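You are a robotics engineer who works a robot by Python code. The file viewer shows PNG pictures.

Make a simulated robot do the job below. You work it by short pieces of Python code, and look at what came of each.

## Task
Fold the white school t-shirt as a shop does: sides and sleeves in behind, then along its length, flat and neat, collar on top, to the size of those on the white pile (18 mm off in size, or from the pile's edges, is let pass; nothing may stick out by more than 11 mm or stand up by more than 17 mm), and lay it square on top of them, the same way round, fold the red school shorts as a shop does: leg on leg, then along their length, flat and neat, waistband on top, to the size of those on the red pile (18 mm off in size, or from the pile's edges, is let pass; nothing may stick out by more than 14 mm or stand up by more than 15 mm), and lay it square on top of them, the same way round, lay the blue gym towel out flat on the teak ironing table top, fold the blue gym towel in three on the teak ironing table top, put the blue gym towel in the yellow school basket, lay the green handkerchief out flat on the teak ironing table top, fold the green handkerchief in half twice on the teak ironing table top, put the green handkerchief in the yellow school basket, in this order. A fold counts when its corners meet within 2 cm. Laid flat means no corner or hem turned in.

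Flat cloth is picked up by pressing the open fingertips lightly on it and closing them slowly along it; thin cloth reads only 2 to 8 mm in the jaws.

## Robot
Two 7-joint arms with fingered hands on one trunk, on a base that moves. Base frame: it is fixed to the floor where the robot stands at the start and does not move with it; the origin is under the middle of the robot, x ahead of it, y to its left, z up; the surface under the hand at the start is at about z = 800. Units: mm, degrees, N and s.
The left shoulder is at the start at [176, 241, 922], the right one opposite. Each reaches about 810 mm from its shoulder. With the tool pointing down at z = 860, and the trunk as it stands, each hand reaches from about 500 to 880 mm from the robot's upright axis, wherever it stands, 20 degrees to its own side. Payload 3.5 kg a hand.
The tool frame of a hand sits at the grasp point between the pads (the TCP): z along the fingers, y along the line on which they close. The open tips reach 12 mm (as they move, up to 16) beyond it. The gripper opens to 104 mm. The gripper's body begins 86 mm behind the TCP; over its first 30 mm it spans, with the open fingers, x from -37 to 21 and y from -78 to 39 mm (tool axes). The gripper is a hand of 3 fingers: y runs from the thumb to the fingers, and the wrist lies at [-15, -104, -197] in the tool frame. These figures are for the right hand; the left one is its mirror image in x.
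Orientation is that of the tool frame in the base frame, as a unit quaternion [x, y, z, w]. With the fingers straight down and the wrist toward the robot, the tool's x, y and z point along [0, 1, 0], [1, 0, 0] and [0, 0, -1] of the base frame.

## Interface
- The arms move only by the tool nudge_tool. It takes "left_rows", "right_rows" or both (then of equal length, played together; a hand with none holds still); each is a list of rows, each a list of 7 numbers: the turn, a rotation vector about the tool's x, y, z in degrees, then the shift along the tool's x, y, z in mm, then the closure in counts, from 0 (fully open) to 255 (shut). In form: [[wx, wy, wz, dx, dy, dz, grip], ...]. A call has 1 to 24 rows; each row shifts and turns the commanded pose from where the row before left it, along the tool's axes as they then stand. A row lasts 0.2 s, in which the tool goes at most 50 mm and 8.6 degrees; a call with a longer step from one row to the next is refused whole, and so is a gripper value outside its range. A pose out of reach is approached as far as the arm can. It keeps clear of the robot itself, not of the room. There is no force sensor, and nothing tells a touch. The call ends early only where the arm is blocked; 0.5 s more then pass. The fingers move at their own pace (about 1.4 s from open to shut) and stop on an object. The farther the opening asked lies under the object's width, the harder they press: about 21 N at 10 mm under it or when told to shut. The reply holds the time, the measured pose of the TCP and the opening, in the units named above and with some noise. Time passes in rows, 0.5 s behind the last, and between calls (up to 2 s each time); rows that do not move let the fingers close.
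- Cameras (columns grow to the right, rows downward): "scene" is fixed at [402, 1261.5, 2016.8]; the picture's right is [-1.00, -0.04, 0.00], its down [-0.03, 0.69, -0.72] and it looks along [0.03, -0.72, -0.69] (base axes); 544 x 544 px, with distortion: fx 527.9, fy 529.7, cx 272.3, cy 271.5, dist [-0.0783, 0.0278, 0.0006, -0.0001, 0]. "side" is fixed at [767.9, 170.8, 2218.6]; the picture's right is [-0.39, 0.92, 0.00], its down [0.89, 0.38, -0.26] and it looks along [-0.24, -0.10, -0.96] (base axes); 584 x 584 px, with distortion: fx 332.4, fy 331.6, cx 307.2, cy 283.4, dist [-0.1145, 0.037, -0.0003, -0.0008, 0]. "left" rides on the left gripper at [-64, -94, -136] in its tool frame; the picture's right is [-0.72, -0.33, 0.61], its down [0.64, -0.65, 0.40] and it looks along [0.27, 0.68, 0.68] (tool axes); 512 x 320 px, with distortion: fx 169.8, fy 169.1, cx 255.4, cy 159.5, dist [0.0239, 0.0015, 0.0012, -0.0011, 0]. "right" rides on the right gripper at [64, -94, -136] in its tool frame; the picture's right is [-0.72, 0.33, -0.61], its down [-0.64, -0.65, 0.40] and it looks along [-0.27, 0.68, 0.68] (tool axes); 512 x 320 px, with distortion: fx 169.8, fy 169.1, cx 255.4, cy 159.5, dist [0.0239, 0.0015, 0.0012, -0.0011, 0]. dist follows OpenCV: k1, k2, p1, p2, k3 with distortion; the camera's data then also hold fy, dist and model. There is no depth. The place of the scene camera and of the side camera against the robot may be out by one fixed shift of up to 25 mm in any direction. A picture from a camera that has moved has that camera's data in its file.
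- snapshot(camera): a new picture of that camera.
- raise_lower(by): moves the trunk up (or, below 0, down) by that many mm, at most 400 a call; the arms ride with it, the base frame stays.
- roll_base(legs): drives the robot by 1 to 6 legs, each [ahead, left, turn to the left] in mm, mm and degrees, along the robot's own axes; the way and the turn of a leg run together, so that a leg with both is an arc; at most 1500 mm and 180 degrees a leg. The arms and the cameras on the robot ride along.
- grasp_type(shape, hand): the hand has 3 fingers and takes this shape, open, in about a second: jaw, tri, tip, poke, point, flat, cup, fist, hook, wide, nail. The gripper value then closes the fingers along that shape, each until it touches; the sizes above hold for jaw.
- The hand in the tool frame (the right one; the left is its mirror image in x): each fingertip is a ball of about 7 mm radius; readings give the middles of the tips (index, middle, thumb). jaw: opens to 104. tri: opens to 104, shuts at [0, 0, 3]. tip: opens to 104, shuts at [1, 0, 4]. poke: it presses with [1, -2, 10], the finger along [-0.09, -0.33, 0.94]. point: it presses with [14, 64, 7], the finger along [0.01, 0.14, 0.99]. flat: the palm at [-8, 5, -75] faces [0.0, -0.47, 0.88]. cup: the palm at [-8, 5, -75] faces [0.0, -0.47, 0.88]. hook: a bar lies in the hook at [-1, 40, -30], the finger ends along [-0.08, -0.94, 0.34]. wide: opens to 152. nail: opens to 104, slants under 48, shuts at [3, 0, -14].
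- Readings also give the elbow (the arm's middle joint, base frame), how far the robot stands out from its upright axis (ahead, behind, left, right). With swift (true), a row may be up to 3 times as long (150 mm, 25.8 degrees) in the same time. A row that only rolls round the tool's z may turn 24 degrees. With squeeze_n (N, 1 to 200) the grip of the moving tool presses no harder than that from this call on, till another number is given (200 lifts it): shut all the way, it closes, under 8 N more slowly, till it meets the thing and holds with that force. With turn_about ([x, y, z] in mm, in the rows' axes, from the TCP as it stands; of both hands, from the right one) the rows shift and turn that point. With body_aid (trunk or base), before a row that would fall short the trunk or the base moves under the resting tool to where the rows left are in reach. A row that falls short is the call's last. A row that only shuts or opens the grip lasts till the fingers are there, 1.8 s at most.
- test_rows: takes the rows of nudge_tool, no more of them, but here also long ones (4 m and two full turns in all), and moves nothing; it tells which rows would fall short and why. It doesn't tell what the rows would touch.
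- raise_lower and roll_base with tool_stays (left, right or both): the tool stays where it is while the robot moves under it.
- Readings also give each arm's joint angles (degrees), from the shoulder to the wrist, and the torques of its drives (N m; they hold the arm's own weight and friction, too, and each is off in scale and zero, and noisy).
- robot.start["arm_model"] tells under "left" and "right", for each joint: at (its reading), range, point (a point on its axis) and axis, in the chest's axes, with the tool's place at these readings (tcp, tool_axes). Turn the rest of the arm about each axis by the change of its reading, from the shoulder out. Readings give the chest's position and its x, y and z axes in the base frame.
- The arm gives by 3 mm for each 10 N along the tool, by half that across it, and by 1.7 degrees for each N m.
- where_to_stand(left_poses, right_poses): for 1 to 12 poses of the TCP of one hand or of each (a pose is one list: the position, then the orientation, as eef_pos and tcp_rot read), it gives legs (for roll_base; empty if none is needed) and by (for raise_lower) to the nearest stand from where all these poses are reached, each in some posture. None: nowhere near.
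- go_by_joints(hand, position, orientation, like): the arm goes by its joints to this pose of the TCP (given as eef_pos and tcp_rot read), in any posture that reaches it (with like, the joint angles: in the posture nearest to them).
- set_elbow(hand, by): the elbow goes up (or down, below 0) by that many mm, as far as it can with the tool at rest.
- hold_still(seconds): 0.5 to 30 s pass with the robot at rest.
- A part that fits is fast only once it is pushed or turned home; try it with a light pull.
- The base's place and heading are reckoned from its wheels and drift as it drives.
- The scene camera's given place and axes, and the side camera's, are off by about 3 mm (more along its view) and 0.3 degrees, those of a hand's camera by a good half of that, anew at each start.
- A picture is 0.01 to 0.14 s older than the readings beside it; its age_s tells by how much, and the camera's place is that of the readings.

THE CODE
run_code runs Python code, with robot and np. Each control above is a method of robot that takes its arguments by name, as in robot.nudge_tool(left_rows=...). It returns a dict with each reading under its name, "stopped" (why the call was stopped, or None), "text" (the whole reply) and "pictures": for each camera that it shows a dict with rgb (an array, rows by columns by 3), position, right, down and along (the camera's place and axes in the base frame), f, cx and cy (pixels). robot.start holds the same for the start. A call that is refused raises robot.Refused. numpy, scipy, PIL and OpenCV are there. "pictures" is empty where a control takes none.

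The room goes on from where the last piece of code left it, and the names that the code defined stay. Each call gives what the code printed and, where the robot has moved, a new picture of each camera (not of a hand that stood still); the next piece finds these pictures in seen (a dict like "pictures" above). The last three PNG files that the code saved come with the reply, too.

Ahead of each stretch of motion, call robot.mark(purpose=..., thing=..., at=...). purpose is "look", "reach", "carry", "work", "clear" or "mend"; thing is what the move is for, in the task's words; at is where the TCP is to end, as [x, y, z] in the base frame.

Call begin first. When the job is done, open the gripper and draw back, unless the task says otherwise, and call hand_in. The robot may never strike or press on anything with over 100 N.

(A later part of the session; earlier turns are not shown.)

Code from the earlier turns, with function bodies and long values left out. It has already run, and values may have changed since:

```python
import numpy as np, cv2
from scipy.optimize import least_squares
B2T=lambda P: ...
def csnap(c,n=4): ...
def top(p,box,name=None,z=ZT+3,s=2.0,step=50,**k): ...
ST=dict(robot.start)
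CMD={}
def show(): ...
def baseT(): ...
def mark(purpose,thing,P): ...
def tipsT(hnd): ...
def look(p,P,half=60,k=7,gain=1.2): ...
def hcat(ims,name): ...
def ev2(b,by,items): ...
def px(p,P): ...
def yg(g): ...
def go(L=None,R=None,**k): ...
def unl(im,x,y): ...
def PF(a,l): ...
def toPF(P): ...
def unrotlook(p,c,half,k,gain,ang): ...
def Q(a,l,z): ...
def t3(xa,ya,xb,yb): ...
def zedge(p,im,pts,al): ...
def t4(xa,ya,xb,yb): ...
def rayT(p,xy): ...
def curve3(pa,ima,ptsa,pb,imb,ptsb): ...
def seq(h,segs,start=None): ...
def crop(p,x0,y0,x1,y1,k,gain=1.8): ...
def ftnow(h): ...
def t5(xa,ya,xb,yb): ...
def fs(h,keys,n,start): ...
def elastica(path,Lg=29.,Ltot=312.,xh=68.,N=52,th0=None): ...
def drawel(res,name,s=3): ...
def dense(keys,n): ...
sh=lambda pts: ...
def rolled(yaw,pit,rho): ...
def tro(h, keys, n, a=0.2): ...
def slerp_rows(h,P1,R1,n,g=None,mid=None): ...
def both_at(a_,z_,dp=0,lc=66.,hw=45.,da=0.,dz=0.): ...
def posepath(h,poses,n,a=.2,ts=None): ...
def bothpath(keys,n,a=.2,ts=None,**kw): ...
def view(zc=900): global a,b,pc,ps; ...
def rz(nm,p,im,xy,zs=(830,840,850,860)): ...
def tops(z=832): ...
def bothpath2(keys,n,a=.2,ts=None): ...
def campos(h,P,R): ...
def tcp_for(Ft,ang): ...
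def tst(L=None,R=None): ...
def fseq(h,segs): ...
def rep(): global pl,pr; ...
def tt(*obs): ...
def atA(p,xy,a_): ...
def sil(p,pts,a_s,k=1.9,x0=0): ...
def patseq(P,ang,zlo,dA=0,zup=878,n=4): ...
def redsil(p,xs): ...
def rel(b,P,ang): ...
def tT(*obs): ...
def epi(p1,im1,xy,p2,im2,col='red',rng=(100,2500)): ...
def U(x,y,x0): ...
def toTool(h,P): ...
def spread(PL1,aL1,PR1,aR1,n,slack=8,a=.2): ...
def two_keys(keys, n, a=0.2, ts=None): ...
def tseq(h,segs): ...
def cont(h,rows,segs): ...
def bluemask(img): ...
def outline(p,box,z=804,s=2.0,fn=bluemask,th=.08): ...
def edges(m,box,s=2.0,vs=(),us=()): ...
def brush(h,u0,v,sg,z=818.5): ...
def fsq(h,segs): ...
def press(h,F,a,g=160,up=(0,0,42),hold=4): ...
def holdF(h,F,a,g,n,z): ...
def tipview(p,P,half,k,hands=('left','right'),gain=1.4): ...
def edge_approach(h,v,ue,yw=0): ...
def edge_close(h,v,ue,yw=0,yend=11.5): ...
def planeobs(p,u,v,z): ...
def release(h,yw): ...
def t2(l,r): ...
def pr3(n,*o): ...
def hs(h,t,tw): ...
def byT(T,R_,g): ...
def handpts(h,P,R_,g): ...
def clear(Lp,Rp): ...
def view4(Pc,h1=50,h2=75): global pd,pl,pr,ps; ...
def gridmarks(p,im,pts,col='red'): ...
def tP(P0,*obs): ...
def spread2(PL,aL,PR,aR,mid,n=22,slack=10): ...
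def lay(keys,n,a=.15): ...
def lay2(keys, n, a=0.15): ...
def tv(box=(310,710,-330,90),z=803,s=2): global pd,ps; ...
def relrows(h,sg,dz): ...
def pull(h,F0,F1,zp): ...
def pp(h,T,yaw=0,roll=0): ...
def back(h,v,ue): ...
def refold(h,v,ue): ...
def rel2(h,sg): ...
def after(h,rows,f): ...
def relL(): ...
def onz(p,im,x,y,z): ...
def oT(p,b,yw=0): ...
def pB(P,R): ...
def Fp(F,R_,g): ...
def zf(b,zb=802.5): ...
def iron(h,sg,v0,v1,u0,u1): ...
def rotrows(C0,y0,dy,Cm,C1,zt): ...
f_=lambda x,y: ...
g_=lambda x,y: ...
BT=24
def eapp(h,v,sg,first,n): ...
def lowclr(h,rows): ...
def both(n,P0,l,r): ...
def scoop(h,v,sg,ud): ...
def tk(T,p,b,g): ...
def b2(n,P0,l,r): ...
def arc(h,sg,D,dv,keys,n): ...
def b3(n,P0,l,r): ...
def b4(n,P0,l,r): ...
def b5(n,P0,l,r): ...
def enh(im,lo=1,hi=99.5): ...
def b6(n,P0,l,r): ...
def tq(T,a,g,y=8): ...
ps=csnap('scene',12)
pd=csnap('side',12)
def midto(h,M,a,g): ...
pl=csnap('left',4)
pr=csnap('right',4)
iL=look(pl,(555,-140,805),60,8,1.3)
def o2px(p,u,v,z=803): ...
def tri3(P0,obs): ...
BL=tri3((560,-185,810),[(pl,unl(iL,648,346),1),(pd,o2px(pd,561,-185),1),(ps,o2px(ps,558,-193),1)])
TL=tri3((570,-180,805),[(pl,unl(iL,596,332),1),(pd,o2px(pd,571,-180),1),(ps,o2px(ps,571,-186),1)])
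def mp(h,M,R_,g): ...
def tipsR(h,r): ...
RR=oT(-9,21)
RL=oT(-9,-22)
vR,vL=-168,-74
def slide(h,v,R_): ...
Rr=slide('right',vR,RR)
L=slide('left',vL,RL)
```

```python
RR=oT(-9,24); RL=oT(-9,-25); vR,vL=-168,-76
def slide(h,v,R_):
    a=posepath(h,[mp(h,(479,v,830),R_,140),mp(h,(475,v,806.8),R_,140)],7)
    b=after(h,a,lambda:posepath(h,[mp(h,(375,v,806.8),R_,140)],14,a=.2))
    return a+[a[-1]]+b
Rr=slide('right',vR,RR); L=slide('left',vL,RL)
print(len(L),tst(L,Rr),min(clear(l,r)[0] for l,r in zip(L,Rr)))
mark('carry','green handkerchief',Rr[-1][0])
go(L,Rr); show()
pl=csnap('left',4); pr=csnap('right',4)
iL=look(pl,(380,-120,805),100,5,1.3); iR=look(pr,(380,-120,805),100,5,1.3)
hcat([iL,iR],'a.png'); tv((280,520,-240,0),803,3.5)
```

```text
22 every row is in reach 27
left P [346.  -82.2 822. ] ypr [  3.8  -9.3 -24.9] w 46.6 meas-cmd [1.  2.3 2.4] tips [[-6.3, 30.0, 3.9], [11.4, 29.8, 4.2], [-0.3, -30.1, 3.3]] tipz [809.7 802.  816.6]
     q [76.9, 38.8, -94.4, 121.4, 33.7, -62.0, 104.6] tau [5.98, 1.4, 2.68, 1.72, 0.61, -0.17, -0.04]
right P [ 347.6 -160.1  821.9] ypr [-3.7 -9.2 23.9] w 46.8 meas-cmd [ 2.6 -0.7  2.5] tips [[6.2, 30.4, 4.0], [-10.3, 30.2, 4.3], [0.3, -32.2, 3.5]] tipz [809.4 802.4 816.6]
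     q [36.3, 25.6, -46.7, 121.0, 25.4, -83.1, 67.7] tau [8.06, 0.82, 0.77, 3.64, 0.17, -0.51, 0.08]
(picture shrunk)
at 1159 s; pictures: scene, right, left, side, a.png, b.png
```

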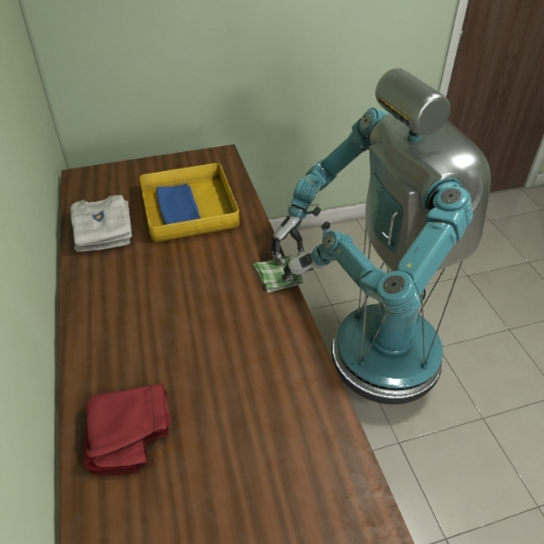

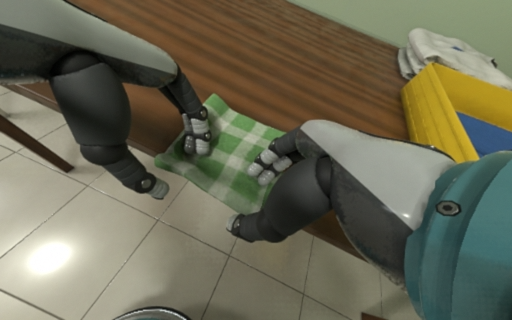

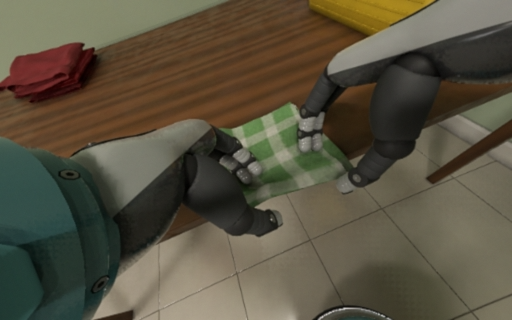

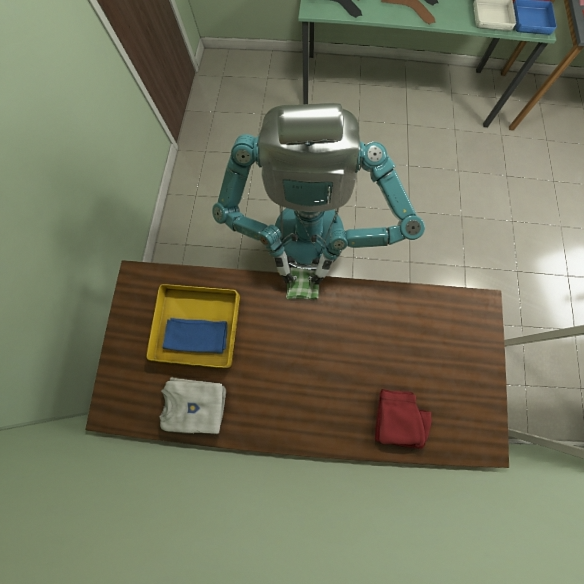

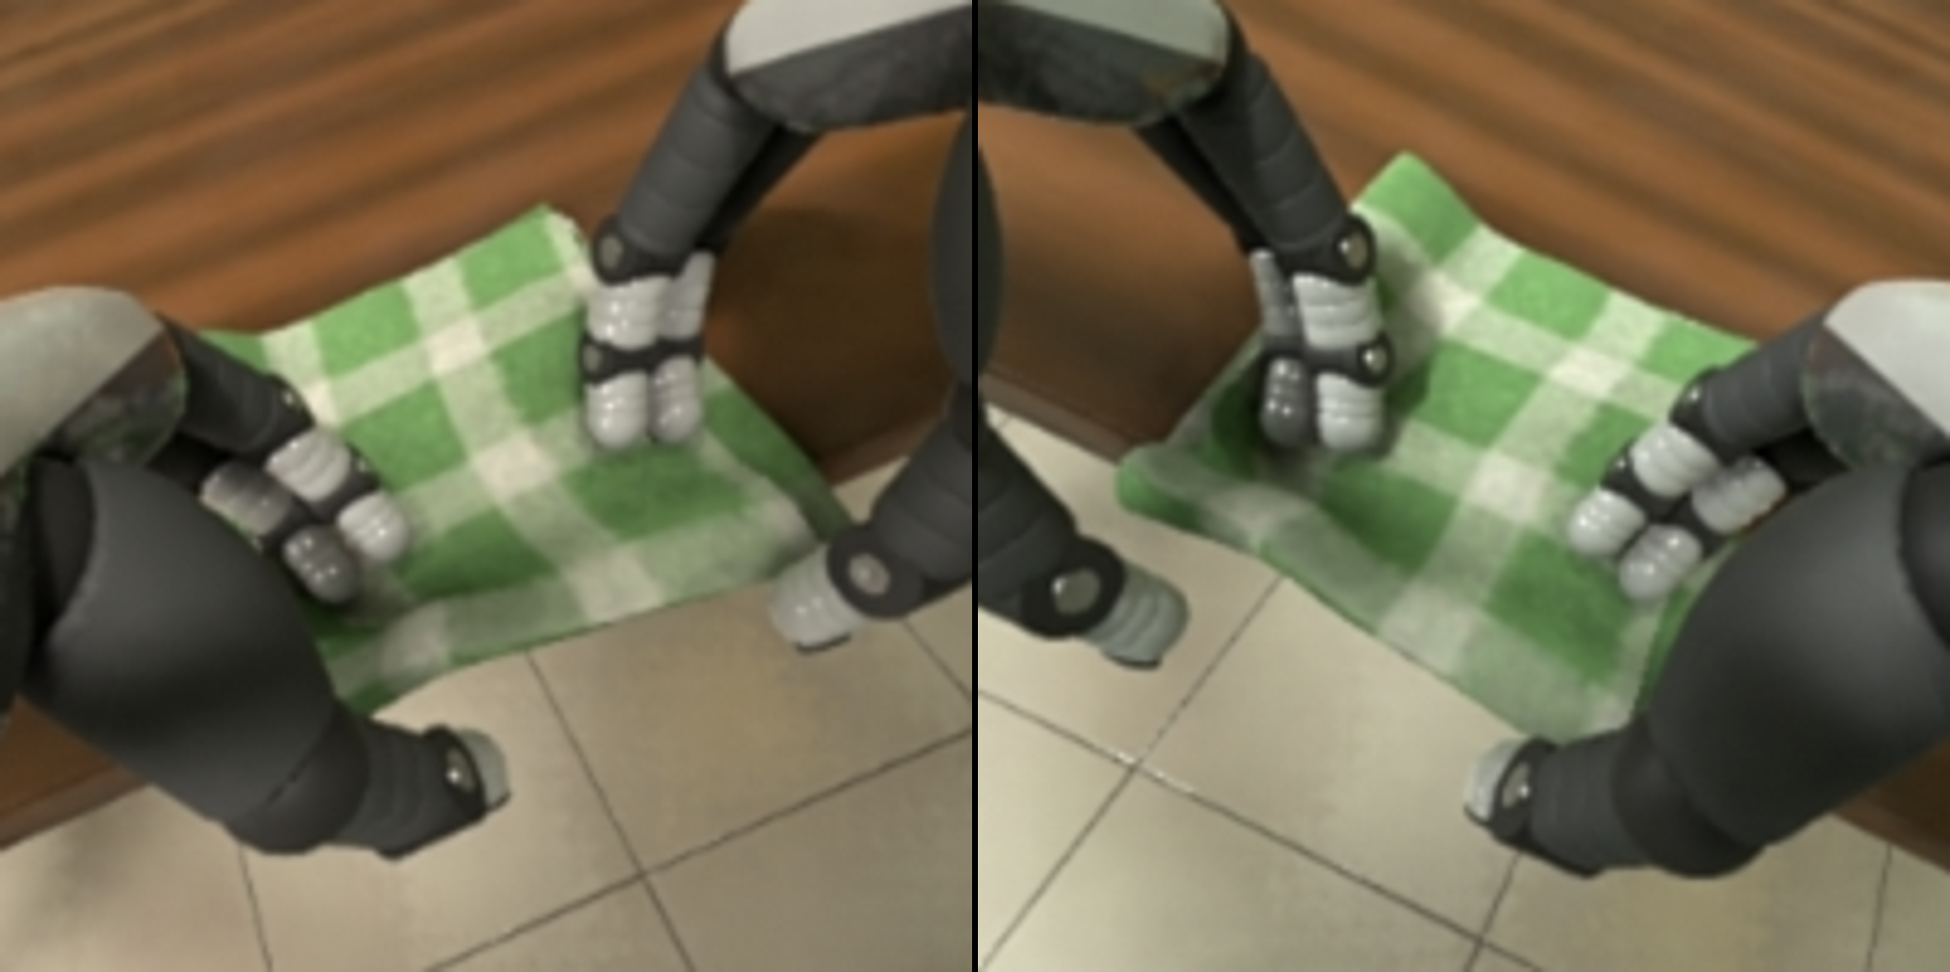

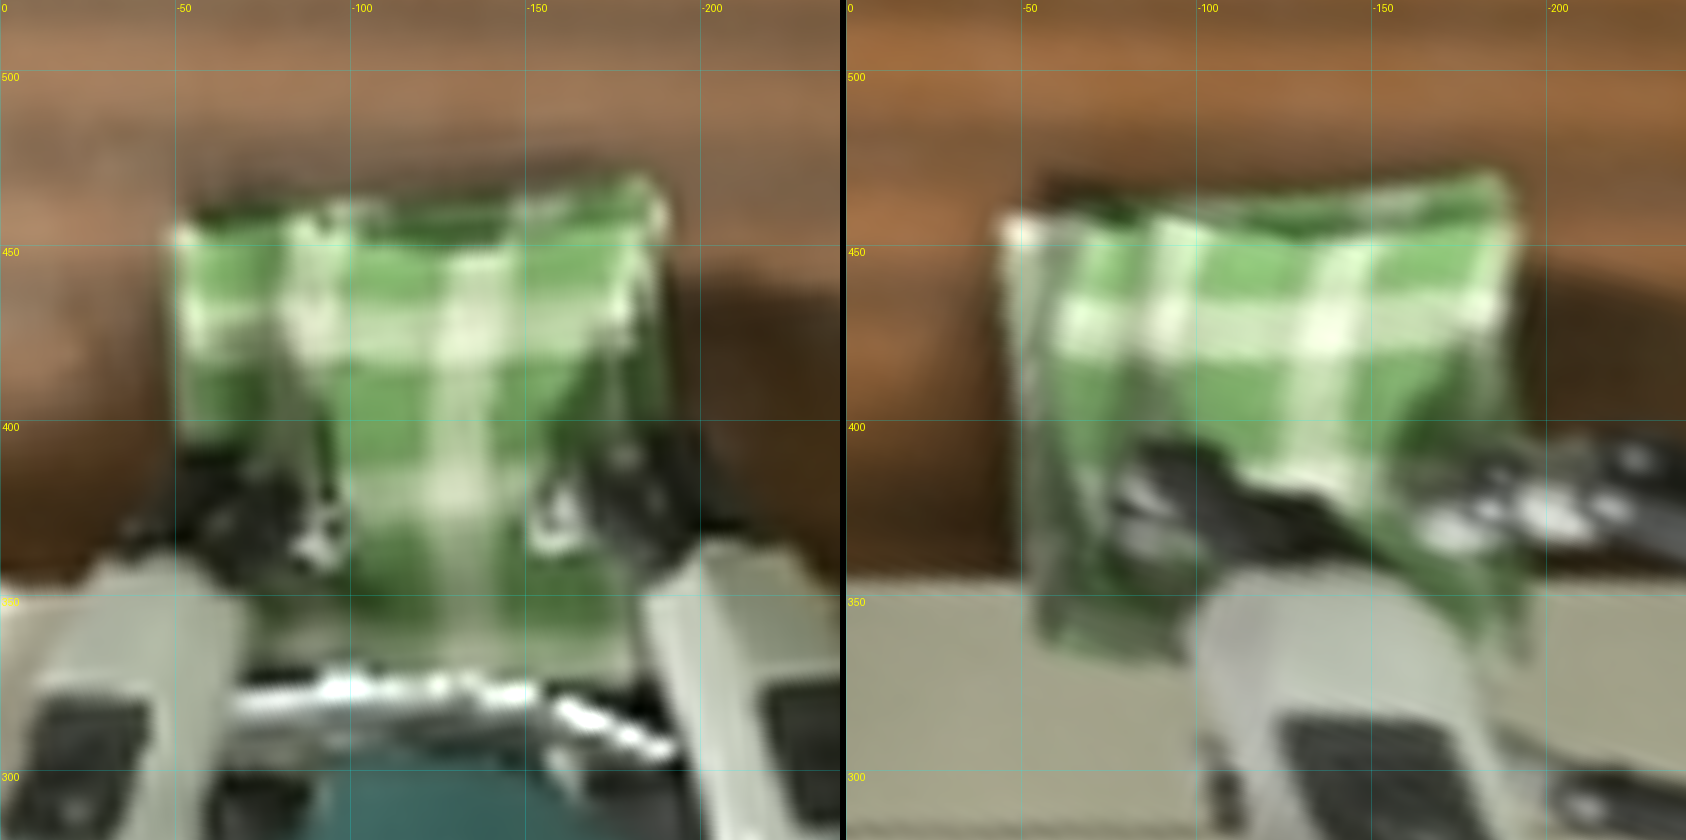

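```python
hcat([top(pl,(290,420,-280,40),None,z=800.5,s=3,gain=1.7,step=25),top(pr,(290,420,-280,40),None,z=800.5,s=3,gain=1.7,step=25)],'a.png')
def piv(h,v,R0,b,vt):
    sg=1 if h=='left' else -1
    a=posepath(h,[mp(h,(365,v,806.8),R0,140)],3,a=.3)
    keys=[mp(h,(365,v,820),oT(-3,b),120),byT((285,vt,793),oT(27,b),85),byT((303,vt,761),oT(51,b),80),byT((334,vt,759),oT(63,b),85)]
    return a+after(h,a,lambda:posepath(h,keys,16,a=.15))
L=piv('left',vL,RL,-25,-83); Rr=piv('right',vR,RR,24,-160)
print(len(L),tst(L,Rr),min(clear(l,r)[0] for l,r in zip(L,Rr)))
print(lowclr('left',L),lowclr('right',Rr))
for r in Rr: print(tipsR('right',r),round(r[2]))
```

```text
19 every row is in reach 27
[-1, -1, -1, 0, 9, 12, 14, 16, 17, 17, 18, 18, 16, 15, 15, 18, 21, 19, 17] [-1, -1, -1, 0, 9, 12, 14, 16, 17, 17, 18, 18, 17, 15, 16, 18, 21, 19, 17]
[[373, -152, 813], [372, -168, 807], [311, -158, 822]] 140
[[368, -152, 813], [367, -168, 807], [306, -158, 822]] 140
[[366, -152, 813], [364, -168, 807], [303, -158, 822]] 140
[[365, -152, 816], [364, -168, 809], [301, -158, 824]] 136
[[365, -152, 825], [364, -168, 818], [295, -158, 829]] 124
[[365, -152, 828], [365, -168, 821], [291, -158, 826]] 113
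[[365, -153, 830], [365, -168, 823], [287, -159, 821]] 105
[[364, -153, 832], [365, -169, 825], [285, -159, 815]] 98
[[363, -154, 832], [365, -169, 826], [284, -159, 807]] 92
[[362, -154, 833], [365, -169, 826], [284, -160, 800]] 88
[[361, -154, 833], [364, -170, 827], [285, -160, 793]] 85
[[359, -154, 833], [363, -170, 827], [287, -160, 785]] 83
[[358, -154, 831], [363, -170, 826], [290, -160, 777]] 82
[[358, -154, 829], [362, -170, 824], [295, -160, 769]] 81
[[357, -154, 829], [362, -170, 825], [300, -160, 763]] 80
[[358, -154, 831], [363, -170, 827], [307, -160, 760]] 80
[[364, -154, 834], [370, -170, 830], [320, -160, 759]] 82
[[370, -154, 835], [376, -170, 832], [330, -160, 759]] 84
[[372, -154, 836], [378, -170, 833], [334, -160, 759]] 85
at 1159 s; pictures: scene, side, a.png
```

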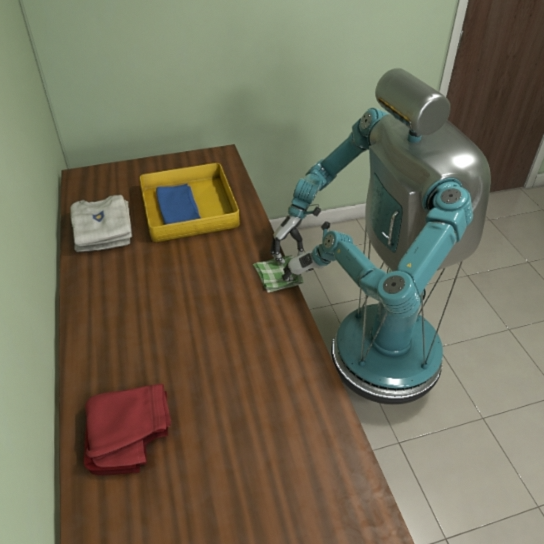

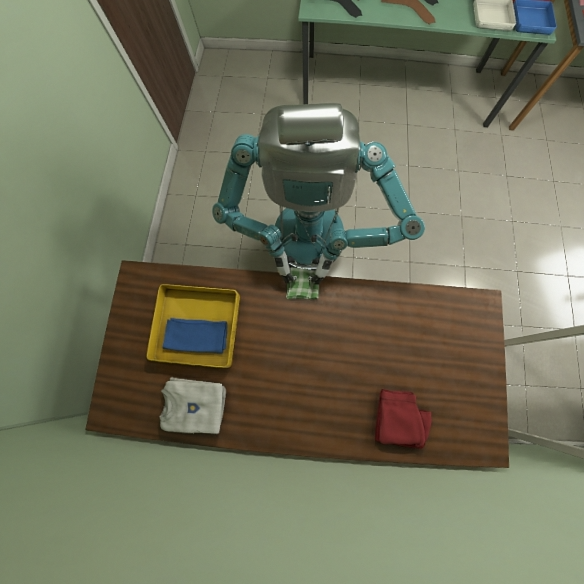

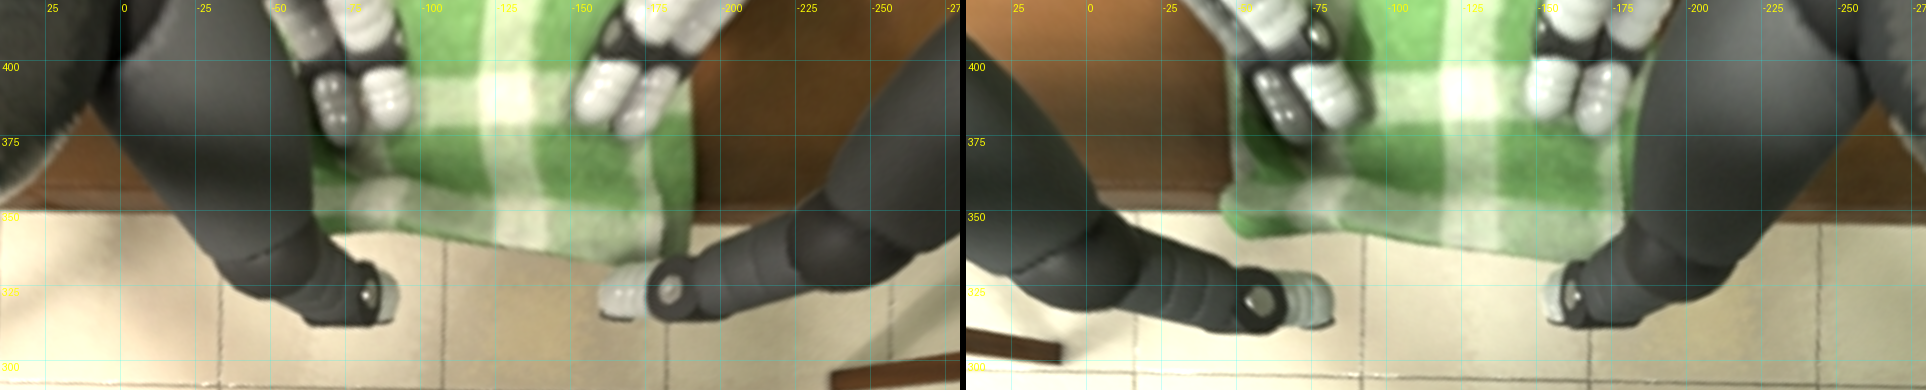

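```python
def piv(h,v,R0,b,vt,ue):
    a=posepath(h,[mp(h,(ue,v,806.8),R0,140)],3,a=.3)
    keys=[mp(h,(ue+1,v,820),oT(-3,b),120),byT((285,vt,793),oT(27,b),85),byT((303,vt,761),oT(51,b),80),byT((336,vt,759),oT(63,b),85)]
    return a+after(h,a,lambda:posepath(h,keys,16,a=.15))
L=piv('left',vL,RL,-25,-83,363); Rr=piv('right',vR,RR,24,-160,365)
mark('reach','green handkerchief',Rr[-1][0])
go(L,Rr); show()
pl=csnap('left',4); pr=csnap('right',4)
iL=look(pl,(350,-130,800),80,6,1.5); iR=look(pr,(350,-115,800),80,6,1.5)
hcat([iL,iR],'a.png'); tv((280,520,-240,0),803,3.5)
print(ST['left']['elbow'] if 'left' in ST else [k for k in ST if 'elbow' in k])
```

```text
left P [352.7 -79.8 798.3] ypr [-22.7  65.3 -11.2] w 68.1 meas-cmd [-0.5  1.9 -0.4] tips [[-6.2, 42.2, 4.3], [10.9, 40.9, 3.8], [-0.1, -42.7, 3.1]] tipz [828.3 824.  752. ]
     q [51.4, 30.3, -112.7, 100.0, -75.7, -83.2, 133.0] tau [6.27, 1.18, 4.33, 3.59, -0.75, -0.39, 0.02]
right P [ 353.5 -161.8  799. ] ypr [21.7 65.1 11.2] w 68.3 meas-cmd [ 0.3 -0.6  0.3] tips [[6.0, 41.9, 3.3], [-11.5, 40.8, 3.7], [0.3, -42.8, 3.2]] tipz [829.1 824.6 752.6]
     q [10.5, 27.0, -57.9, 99.9, -106.9, -45.0, 133.3] tau [6.06, 0.0, 0.68, 6.46, -0.42, -0.75, 0.19]
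['left_elbow', 'right_elbow']
at 1163 s; pictures: scene, right, left, side, a.png, b.png
```

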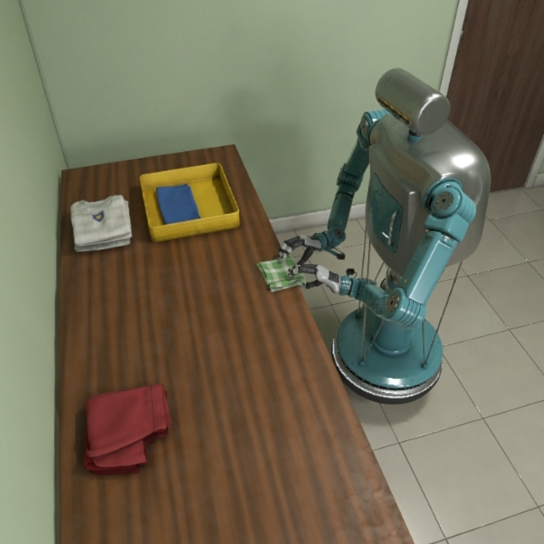

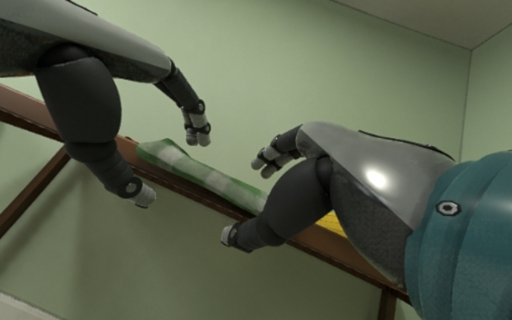

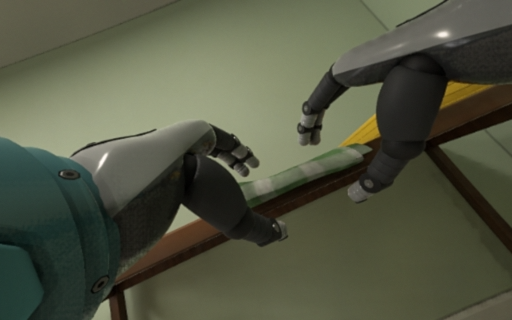

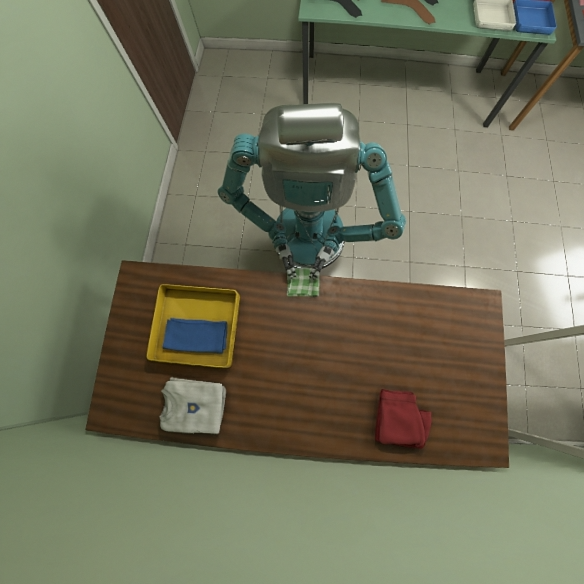

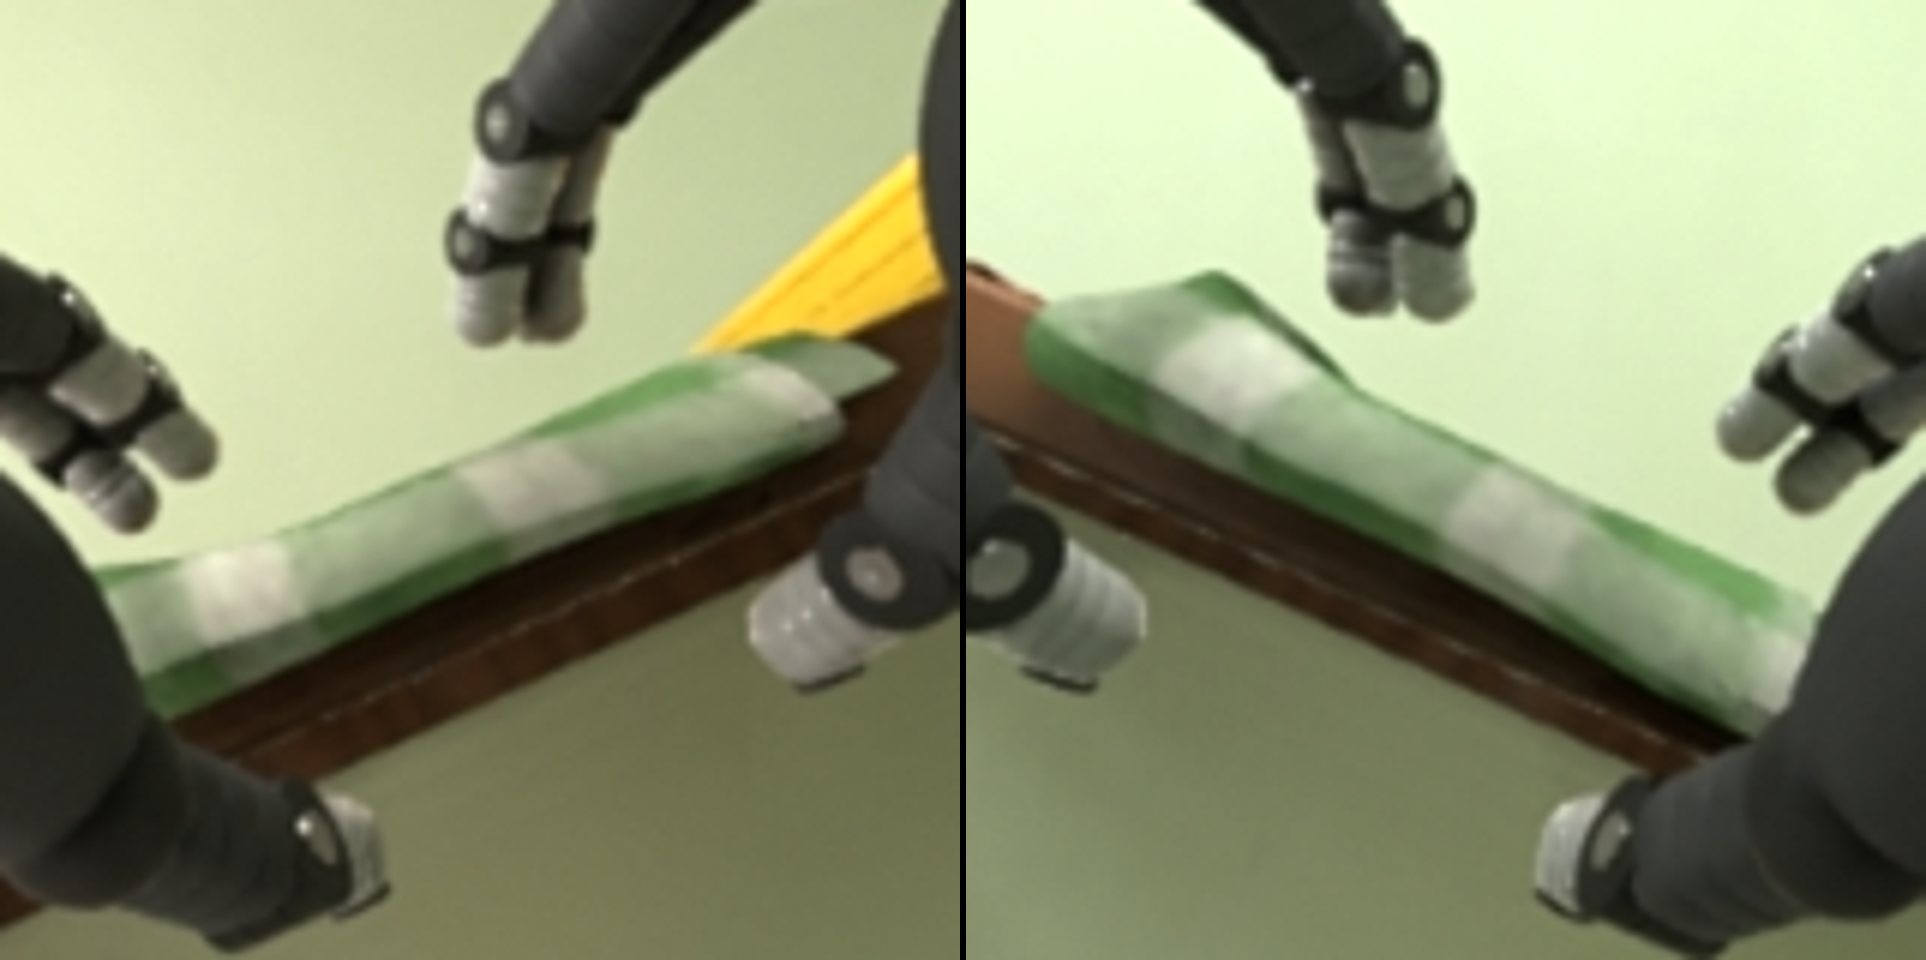

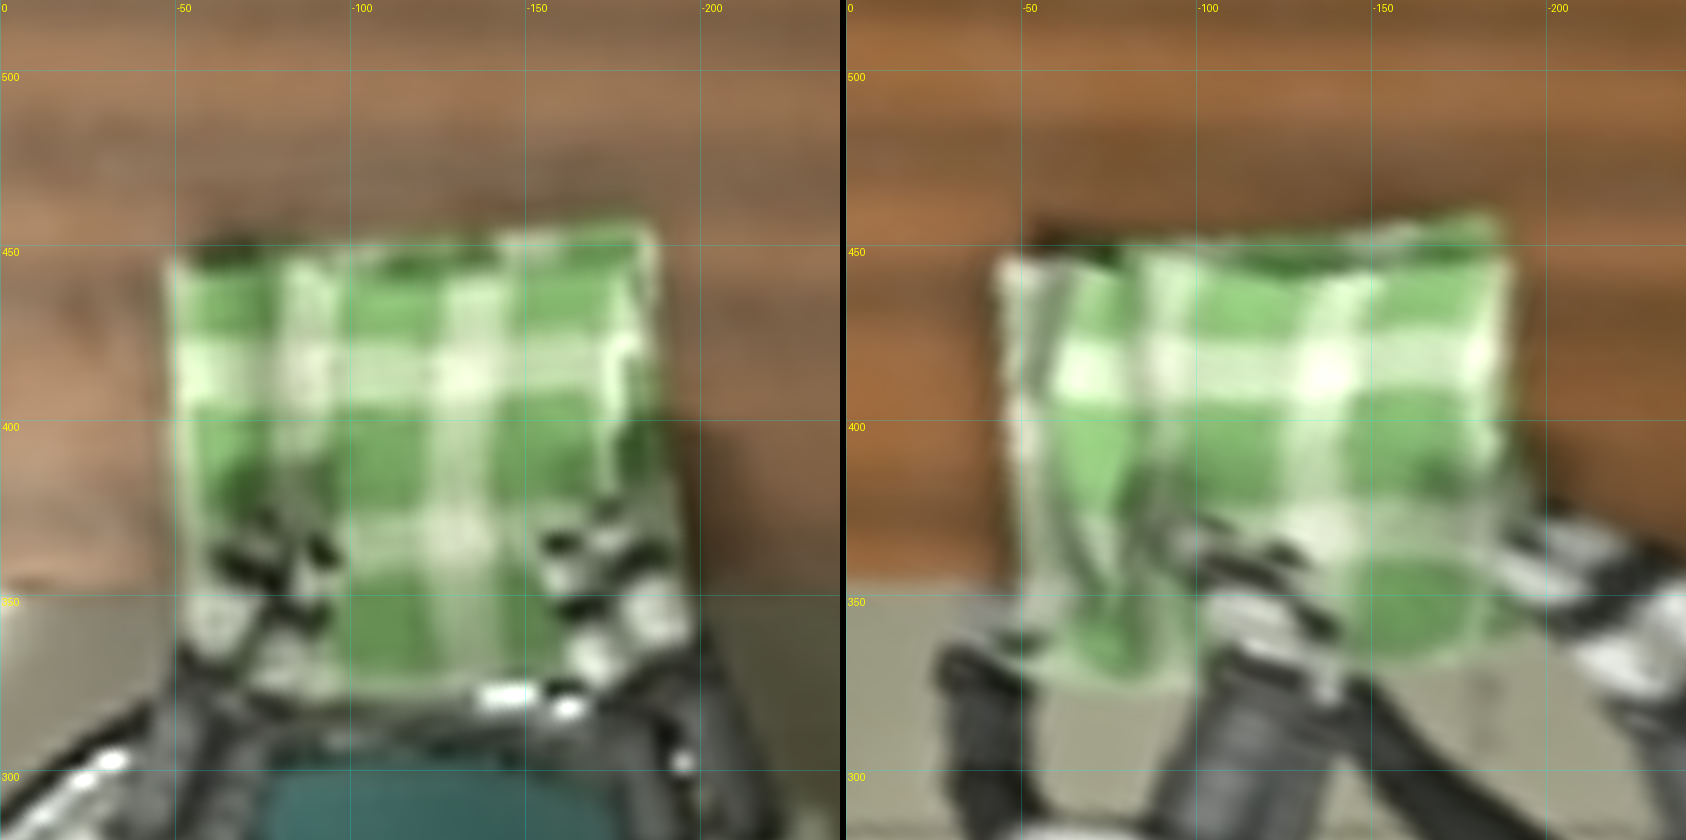

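```python
b5('left stripe mid',(325,-85,803),(245,592),(1240,375))
b5('mid stripe mid',(325,-130,798),(535,485),(1520,525))
b5('left stripe low',(335,-85,795),(270,655),(1200,430))
b5('mid stripe low',(335,-130,790),(550,545),(1495,585))
b5('R hem',(325,-175,795),(795,400),(1790,670))
print(tipsT('left'),tipsT('right'))
print([np.round(B2T(ST[h+'_elbow'])) for h in ('left','right')])
```

```text
left stripe mid (array([328.3, -84.9, 798.9]), np.float64(0.7))
mid stripe mid (array([ 330.6, -131.6,  796. ]), np.float64(0.8))
left stripe low (array([328.2, -84.4, 789.2]), np.float64(0.9))
mid stripe low (array([ 337.4, -131.2,  787.1]), np.float64(0.5))
R hem (array([ 338.8, -177.7,  793.1]), np.float64(1.6))
[[372.99454389 -87.17941303 835.33289096]
 [378.48294658 -71.49880401 831.04967528]
 [335.75802305 -81.26488458 759.01041807]] [[ 373.07418025 -155.3462911   836.09914422]
 [ 379.24486924 -171.12134888  831.55050164]
 [ 336.45275787 -159.85337225  759.64557895]]
[array([165., 243., 941.]), array([ -23., -472.,  868.])]
at 1163 s; pictures: none, as the robot has not moved
```

```python
def cl(h,v,b,us):
    R_=oT(63,b); ks=list(zip(us,[763,771,779,786,792,795,796,797,797,797,797],[85,100,120,145,175,205,232,255,255,255,255]))
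    return [(np.array([u,v,z])-R_@np.array([0,-max(8,yg(g)),3.]),R_,g) for u,z,g in ks]
L=cl('left',-83,-25,[341,343,343,342,341,340,340,340,340,340,340]); Rr=cl('right',-160,24,[343,345.5,344.5,342.5,341,340,339.5,339.5,339.5,339.5,339.5])
print(tst(L,Rr),lowclr('left',L),lowclr('right',Rr))
for r in Rr: print(tipsR('right',r),round(r[2]))
mark('reach','green handkerchief',Rr[-1][0])
go(L,Rr); show()
pl=csnap('left',4); pr=csnap('right',4)
iL=look(pl,(345,-130,800),80,6,1.5); iR=look(pr,(345,-115,800),80,6,1.5)
hcat([iL,iR],'a.png'); tv((280,520,-240,0),803,3.5)
```

```text
every row is in reach [10, 3, 1, 2, 3, 4, 4, -1, -1, -1, -1] [9, 1, 0, 1, 3, 4, 4, -1, -1, -1, -1]
[[380, -154, 839], [386, -170, 836], [343, -160, 762]] 85
[[380, -154, 842], [386, -170, 839], [345, -160, 770]] 100
[[375, -154, 843], [381, -170, 840], [344, -160, 778]] 120
[[368, -154, 840], [375, -170, 837], [342, -160, 785]] 145
[[361, -154, 835], [367, -170, 832], [341, -160, 791]] 175
[[355, -154, 827], [361, -170, 824], [340, -160, 794]] 205
[[349, -154, 819], [356, -170, 816], [339, -160, 795]] 232
[[345, -154, 812], [352, -170, 809], [339, -160, 796]] 255
[[345, -154, 812], [352, -170, 809], [339, -160, 796]] 255
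[[345, -154, 812], [352, -170, 809], [339, -160, 796]] 255
[[345, -154, 812], [352, -170, 809], [339, -160, 796]] 255
left P [341.  -79.4 805.3] ypr [-22.9  65.2 -11.3] w 0.2 meas-cmd [-0.2  2.4 -0.1] tips [[-6.5, 3.7, 4.9], [11.2, 7.8, 4.7], [0.3, -14.4, 4.6]] tipz [800.9 801.1 783.5]
     q [50.4, 31.4, -112.4, 103.1, -76.7, -83.7, 130.7] tau [5.71, 1.77, 3.45, 3.16, -0.21, -0.3, 0.01]
right P [ 341.2 -162.5  807.3] ypr [21.5 65.3 11. ] w 0.0 meas-cmd [ 0.5 -1.3  1.9] tips [[6.2, 4.2, 5.4], [-10.8, 6.6, 5.8], [-0.4, -12.5, 3.1]] tipz [803.  801.7 787.8]
     q [8.6, 28.0, -57.8, 103.4, -106.3, -45.1, 130.8] tau [3.26, 0.52, 0.12, 4.58, -0.06, -0.18, 0.12]
at 1166 s; pictures: scene, right, left, side, a.png, b.png
```

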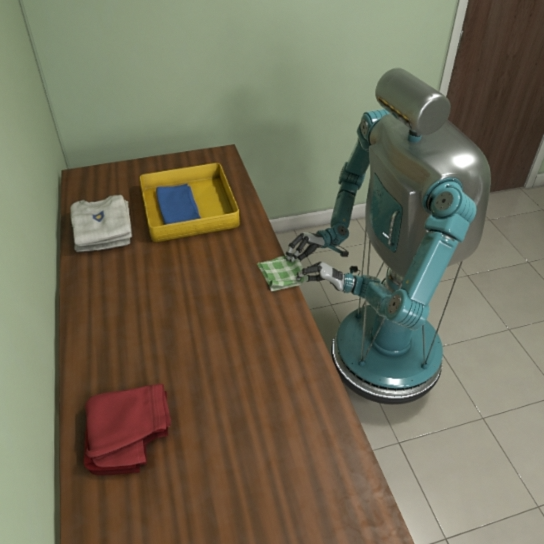

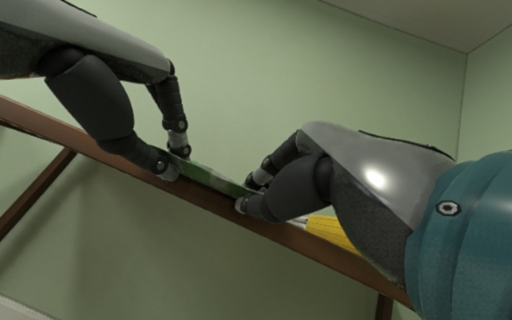

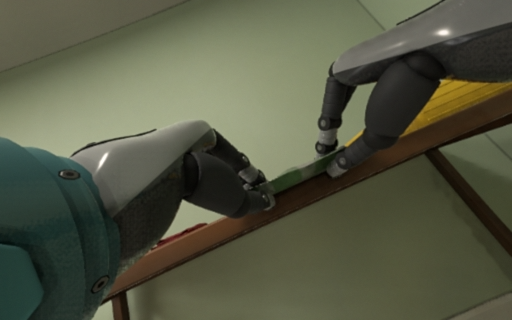

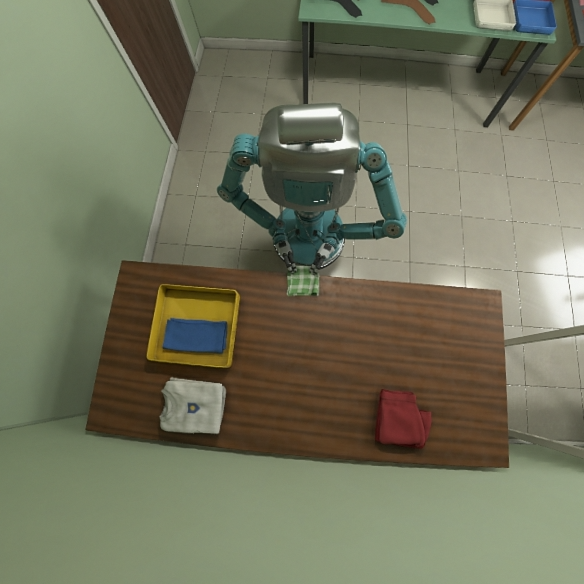

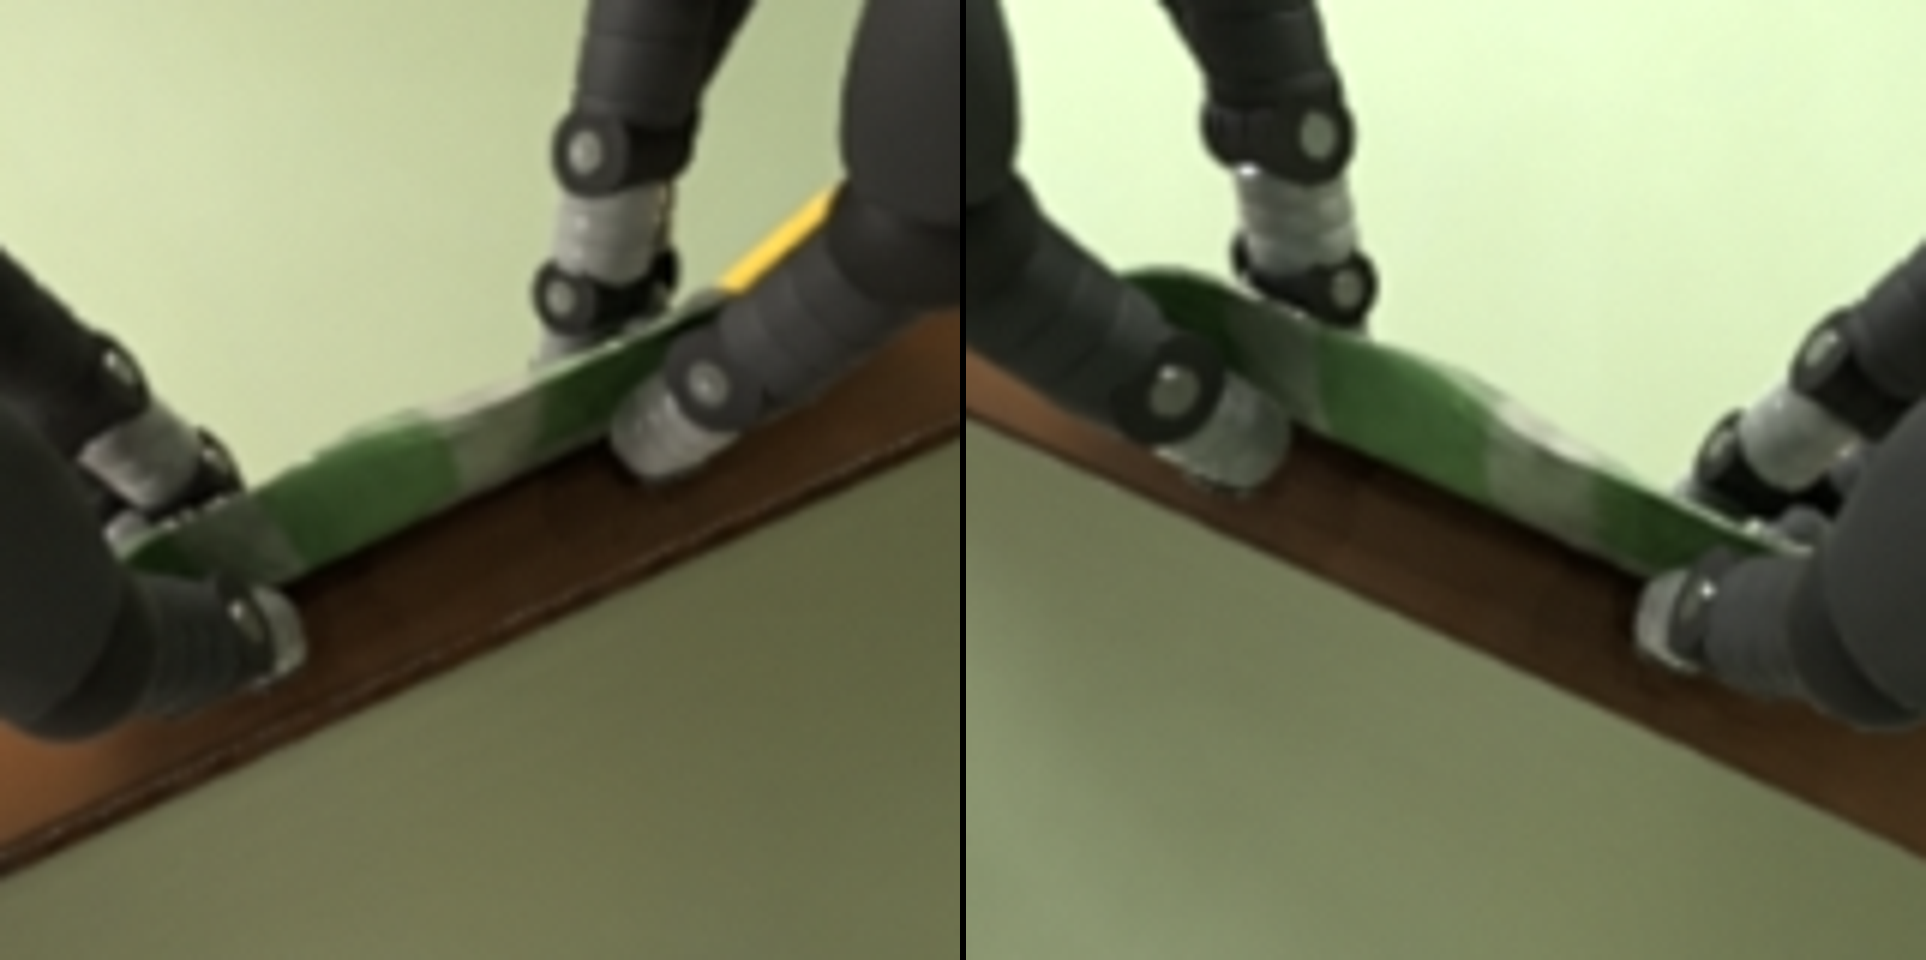

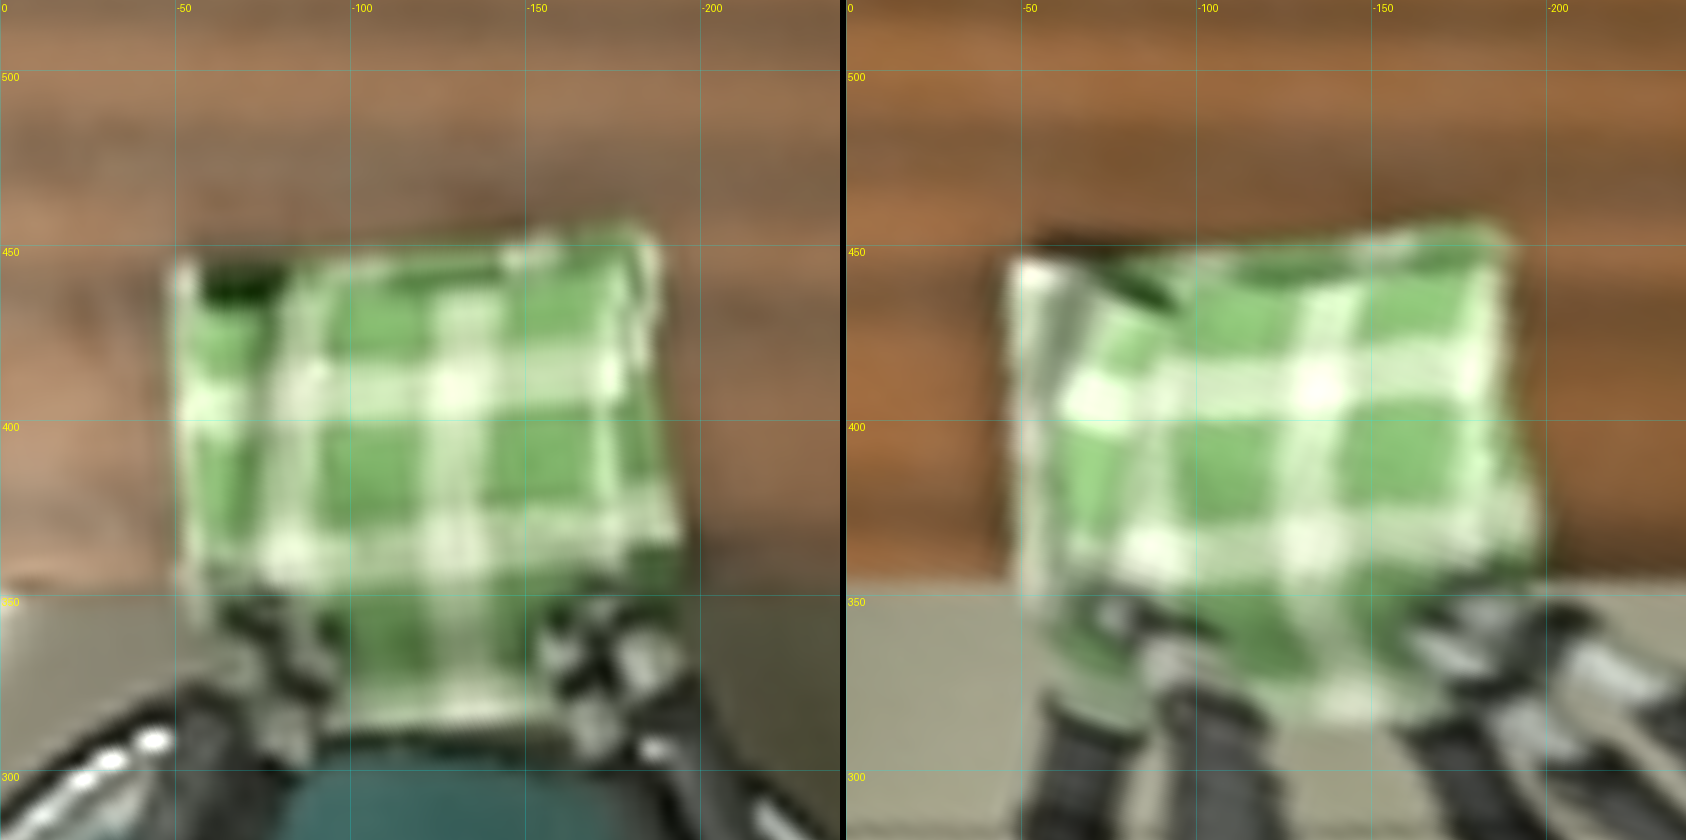

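```python
PL,_=CMD['left']; PR,_=CMD['right']; print(PL,PR)
def lift(h,v,b):
    return posepath(h,[((342,v,818),oT(60,b),255),((356,v,862),oT(45,b),255),((398,v,915),oT(28,b),255),((452,v,958),oT(20,b),255),((540,v,1020),oT(20,b),255)],22,a=.2)
L=lift('left',PL[1],-25); Rr=lift('right',PR[1],24)
print(tst(L,Rr),min(clear(l,r)[0] for l,r in zip(L,Rr)))
for bu in (70,100,125):
  for by in (225,):
    for P,p in (((bu+639,0,1020),20),((765,0,950),20),((700,0,890),22),((604,0,832),25),((580,0,835),10)):
        print(P,end=' '); ev2((bu,-556,0),by,[('left',(P[0],-518,P[2]),oT(p,-25)),('right',(P[0],-598,P[2]),oT(p,24))])
tv((430,830,-770,-370),820,2.2)
```

```text
[341.20934554 -81.73214521 805.36241757] [ 340.68999911 -161.22020993  805.37227507]
every row is in reach 32
(709, 0, 1020) (70, -556, 0) 225  | l e0 q[89, 32, -76, 100, 35, -57, 82] | r e0 q[89, 32, -76, 101, 35, -58, 81]
(765, 0, 950) (70, -556, 0) 225  | l e0 q[82, 25, -76, 82, 32, -44, 76] | r e0 q[82, 26, -76, 82, 31, -45, 75]
(700, 0, 890) (70, -556, 0) 225  | l e0 q[63, 29, -67, 97, 13, -49, 79] | r e0 q[63, 29, -67, 98, 13, -50, 79]
(604, 0, 832) (70, -556, 0) 225  | l e0 q[38, 31, -59, 113, -9, -52, 80] | r e0 q[39, 32, -60, 113, -9, -53, 80]
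(580, 0, 835) (70, -556, 0) 225  | l e0 q[58, 36, -75, 116, 13, -62, 90] | r e0 q[58, 37, -75, 117, 13, -62, 90]
(739, 0, 1020) (100, -556, 0) 225  | l e0 q[89, 32, -76, 100, 35, -57, 82] | r e0 q[89, 32, -76, 101, 35, -58, 81]
(765, 0, 950) (100, -556, 0) 225  | l e0 q[79, 28, -74, 91, 28, -49, 79] | r e0 q[79, 29, -75, 91, 28, -50, 79]
(700, 0, 890) (100, -556, 0) 225  | l e0 q[60, 31, -67, 105, 10, -54, 82] | r e0 q[61, 32, -67, 105, 10, -54, 82]
(604, 0, 832) (100, -556, 0) 225  | l e0 q[36, 33, -61, 119, -12, -56, 82] | r e0 q[36, 33, -61, 119, -12, -57, 82]
(580, 0, 835) (100, -556, 0) 225  | l e0 q[55, 38, -75, 122, 9, -65, 92] | r e0 q[56, 38, -75, 123, 10, -66, 92]
(764, 0, 1020) (125, -556, 0) 225  | l e0 q[89, 32, -76, 100, 35, -57, 82] | r e0 q[89, 32, -76, 101, 35, -58, 81]
(765, 0, 950) (125, -556, 0) 225  | l e0 q[77, 31, -74, 98, 25, -53, 82] | r e0 q[77, 31, -74, 99, 25, -54, 81]
(700, 0, 890) (125, -556, 0) 225  | l e0 q[58, 33, -67, 111, 8, -57, 84] | r e0 q[59, 34, -68, 111, 8, -58, 84]
(604, 0, 832) (125, -556, 0) 225  | l e0 q[33, 34, -62, 123, -16, -58, 84] | r e0 q[34, 35, -63, 123, -16, -59, 84]
(580, 0, 835) (125, -556, 0) 225  | l e0 q[53, 39, -76, 127, 6, -69, 94] | r e0 q[53, 39, -76, 127, 7, -70, 93]
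at 1166 s; pictures: scene, side, b.png
```

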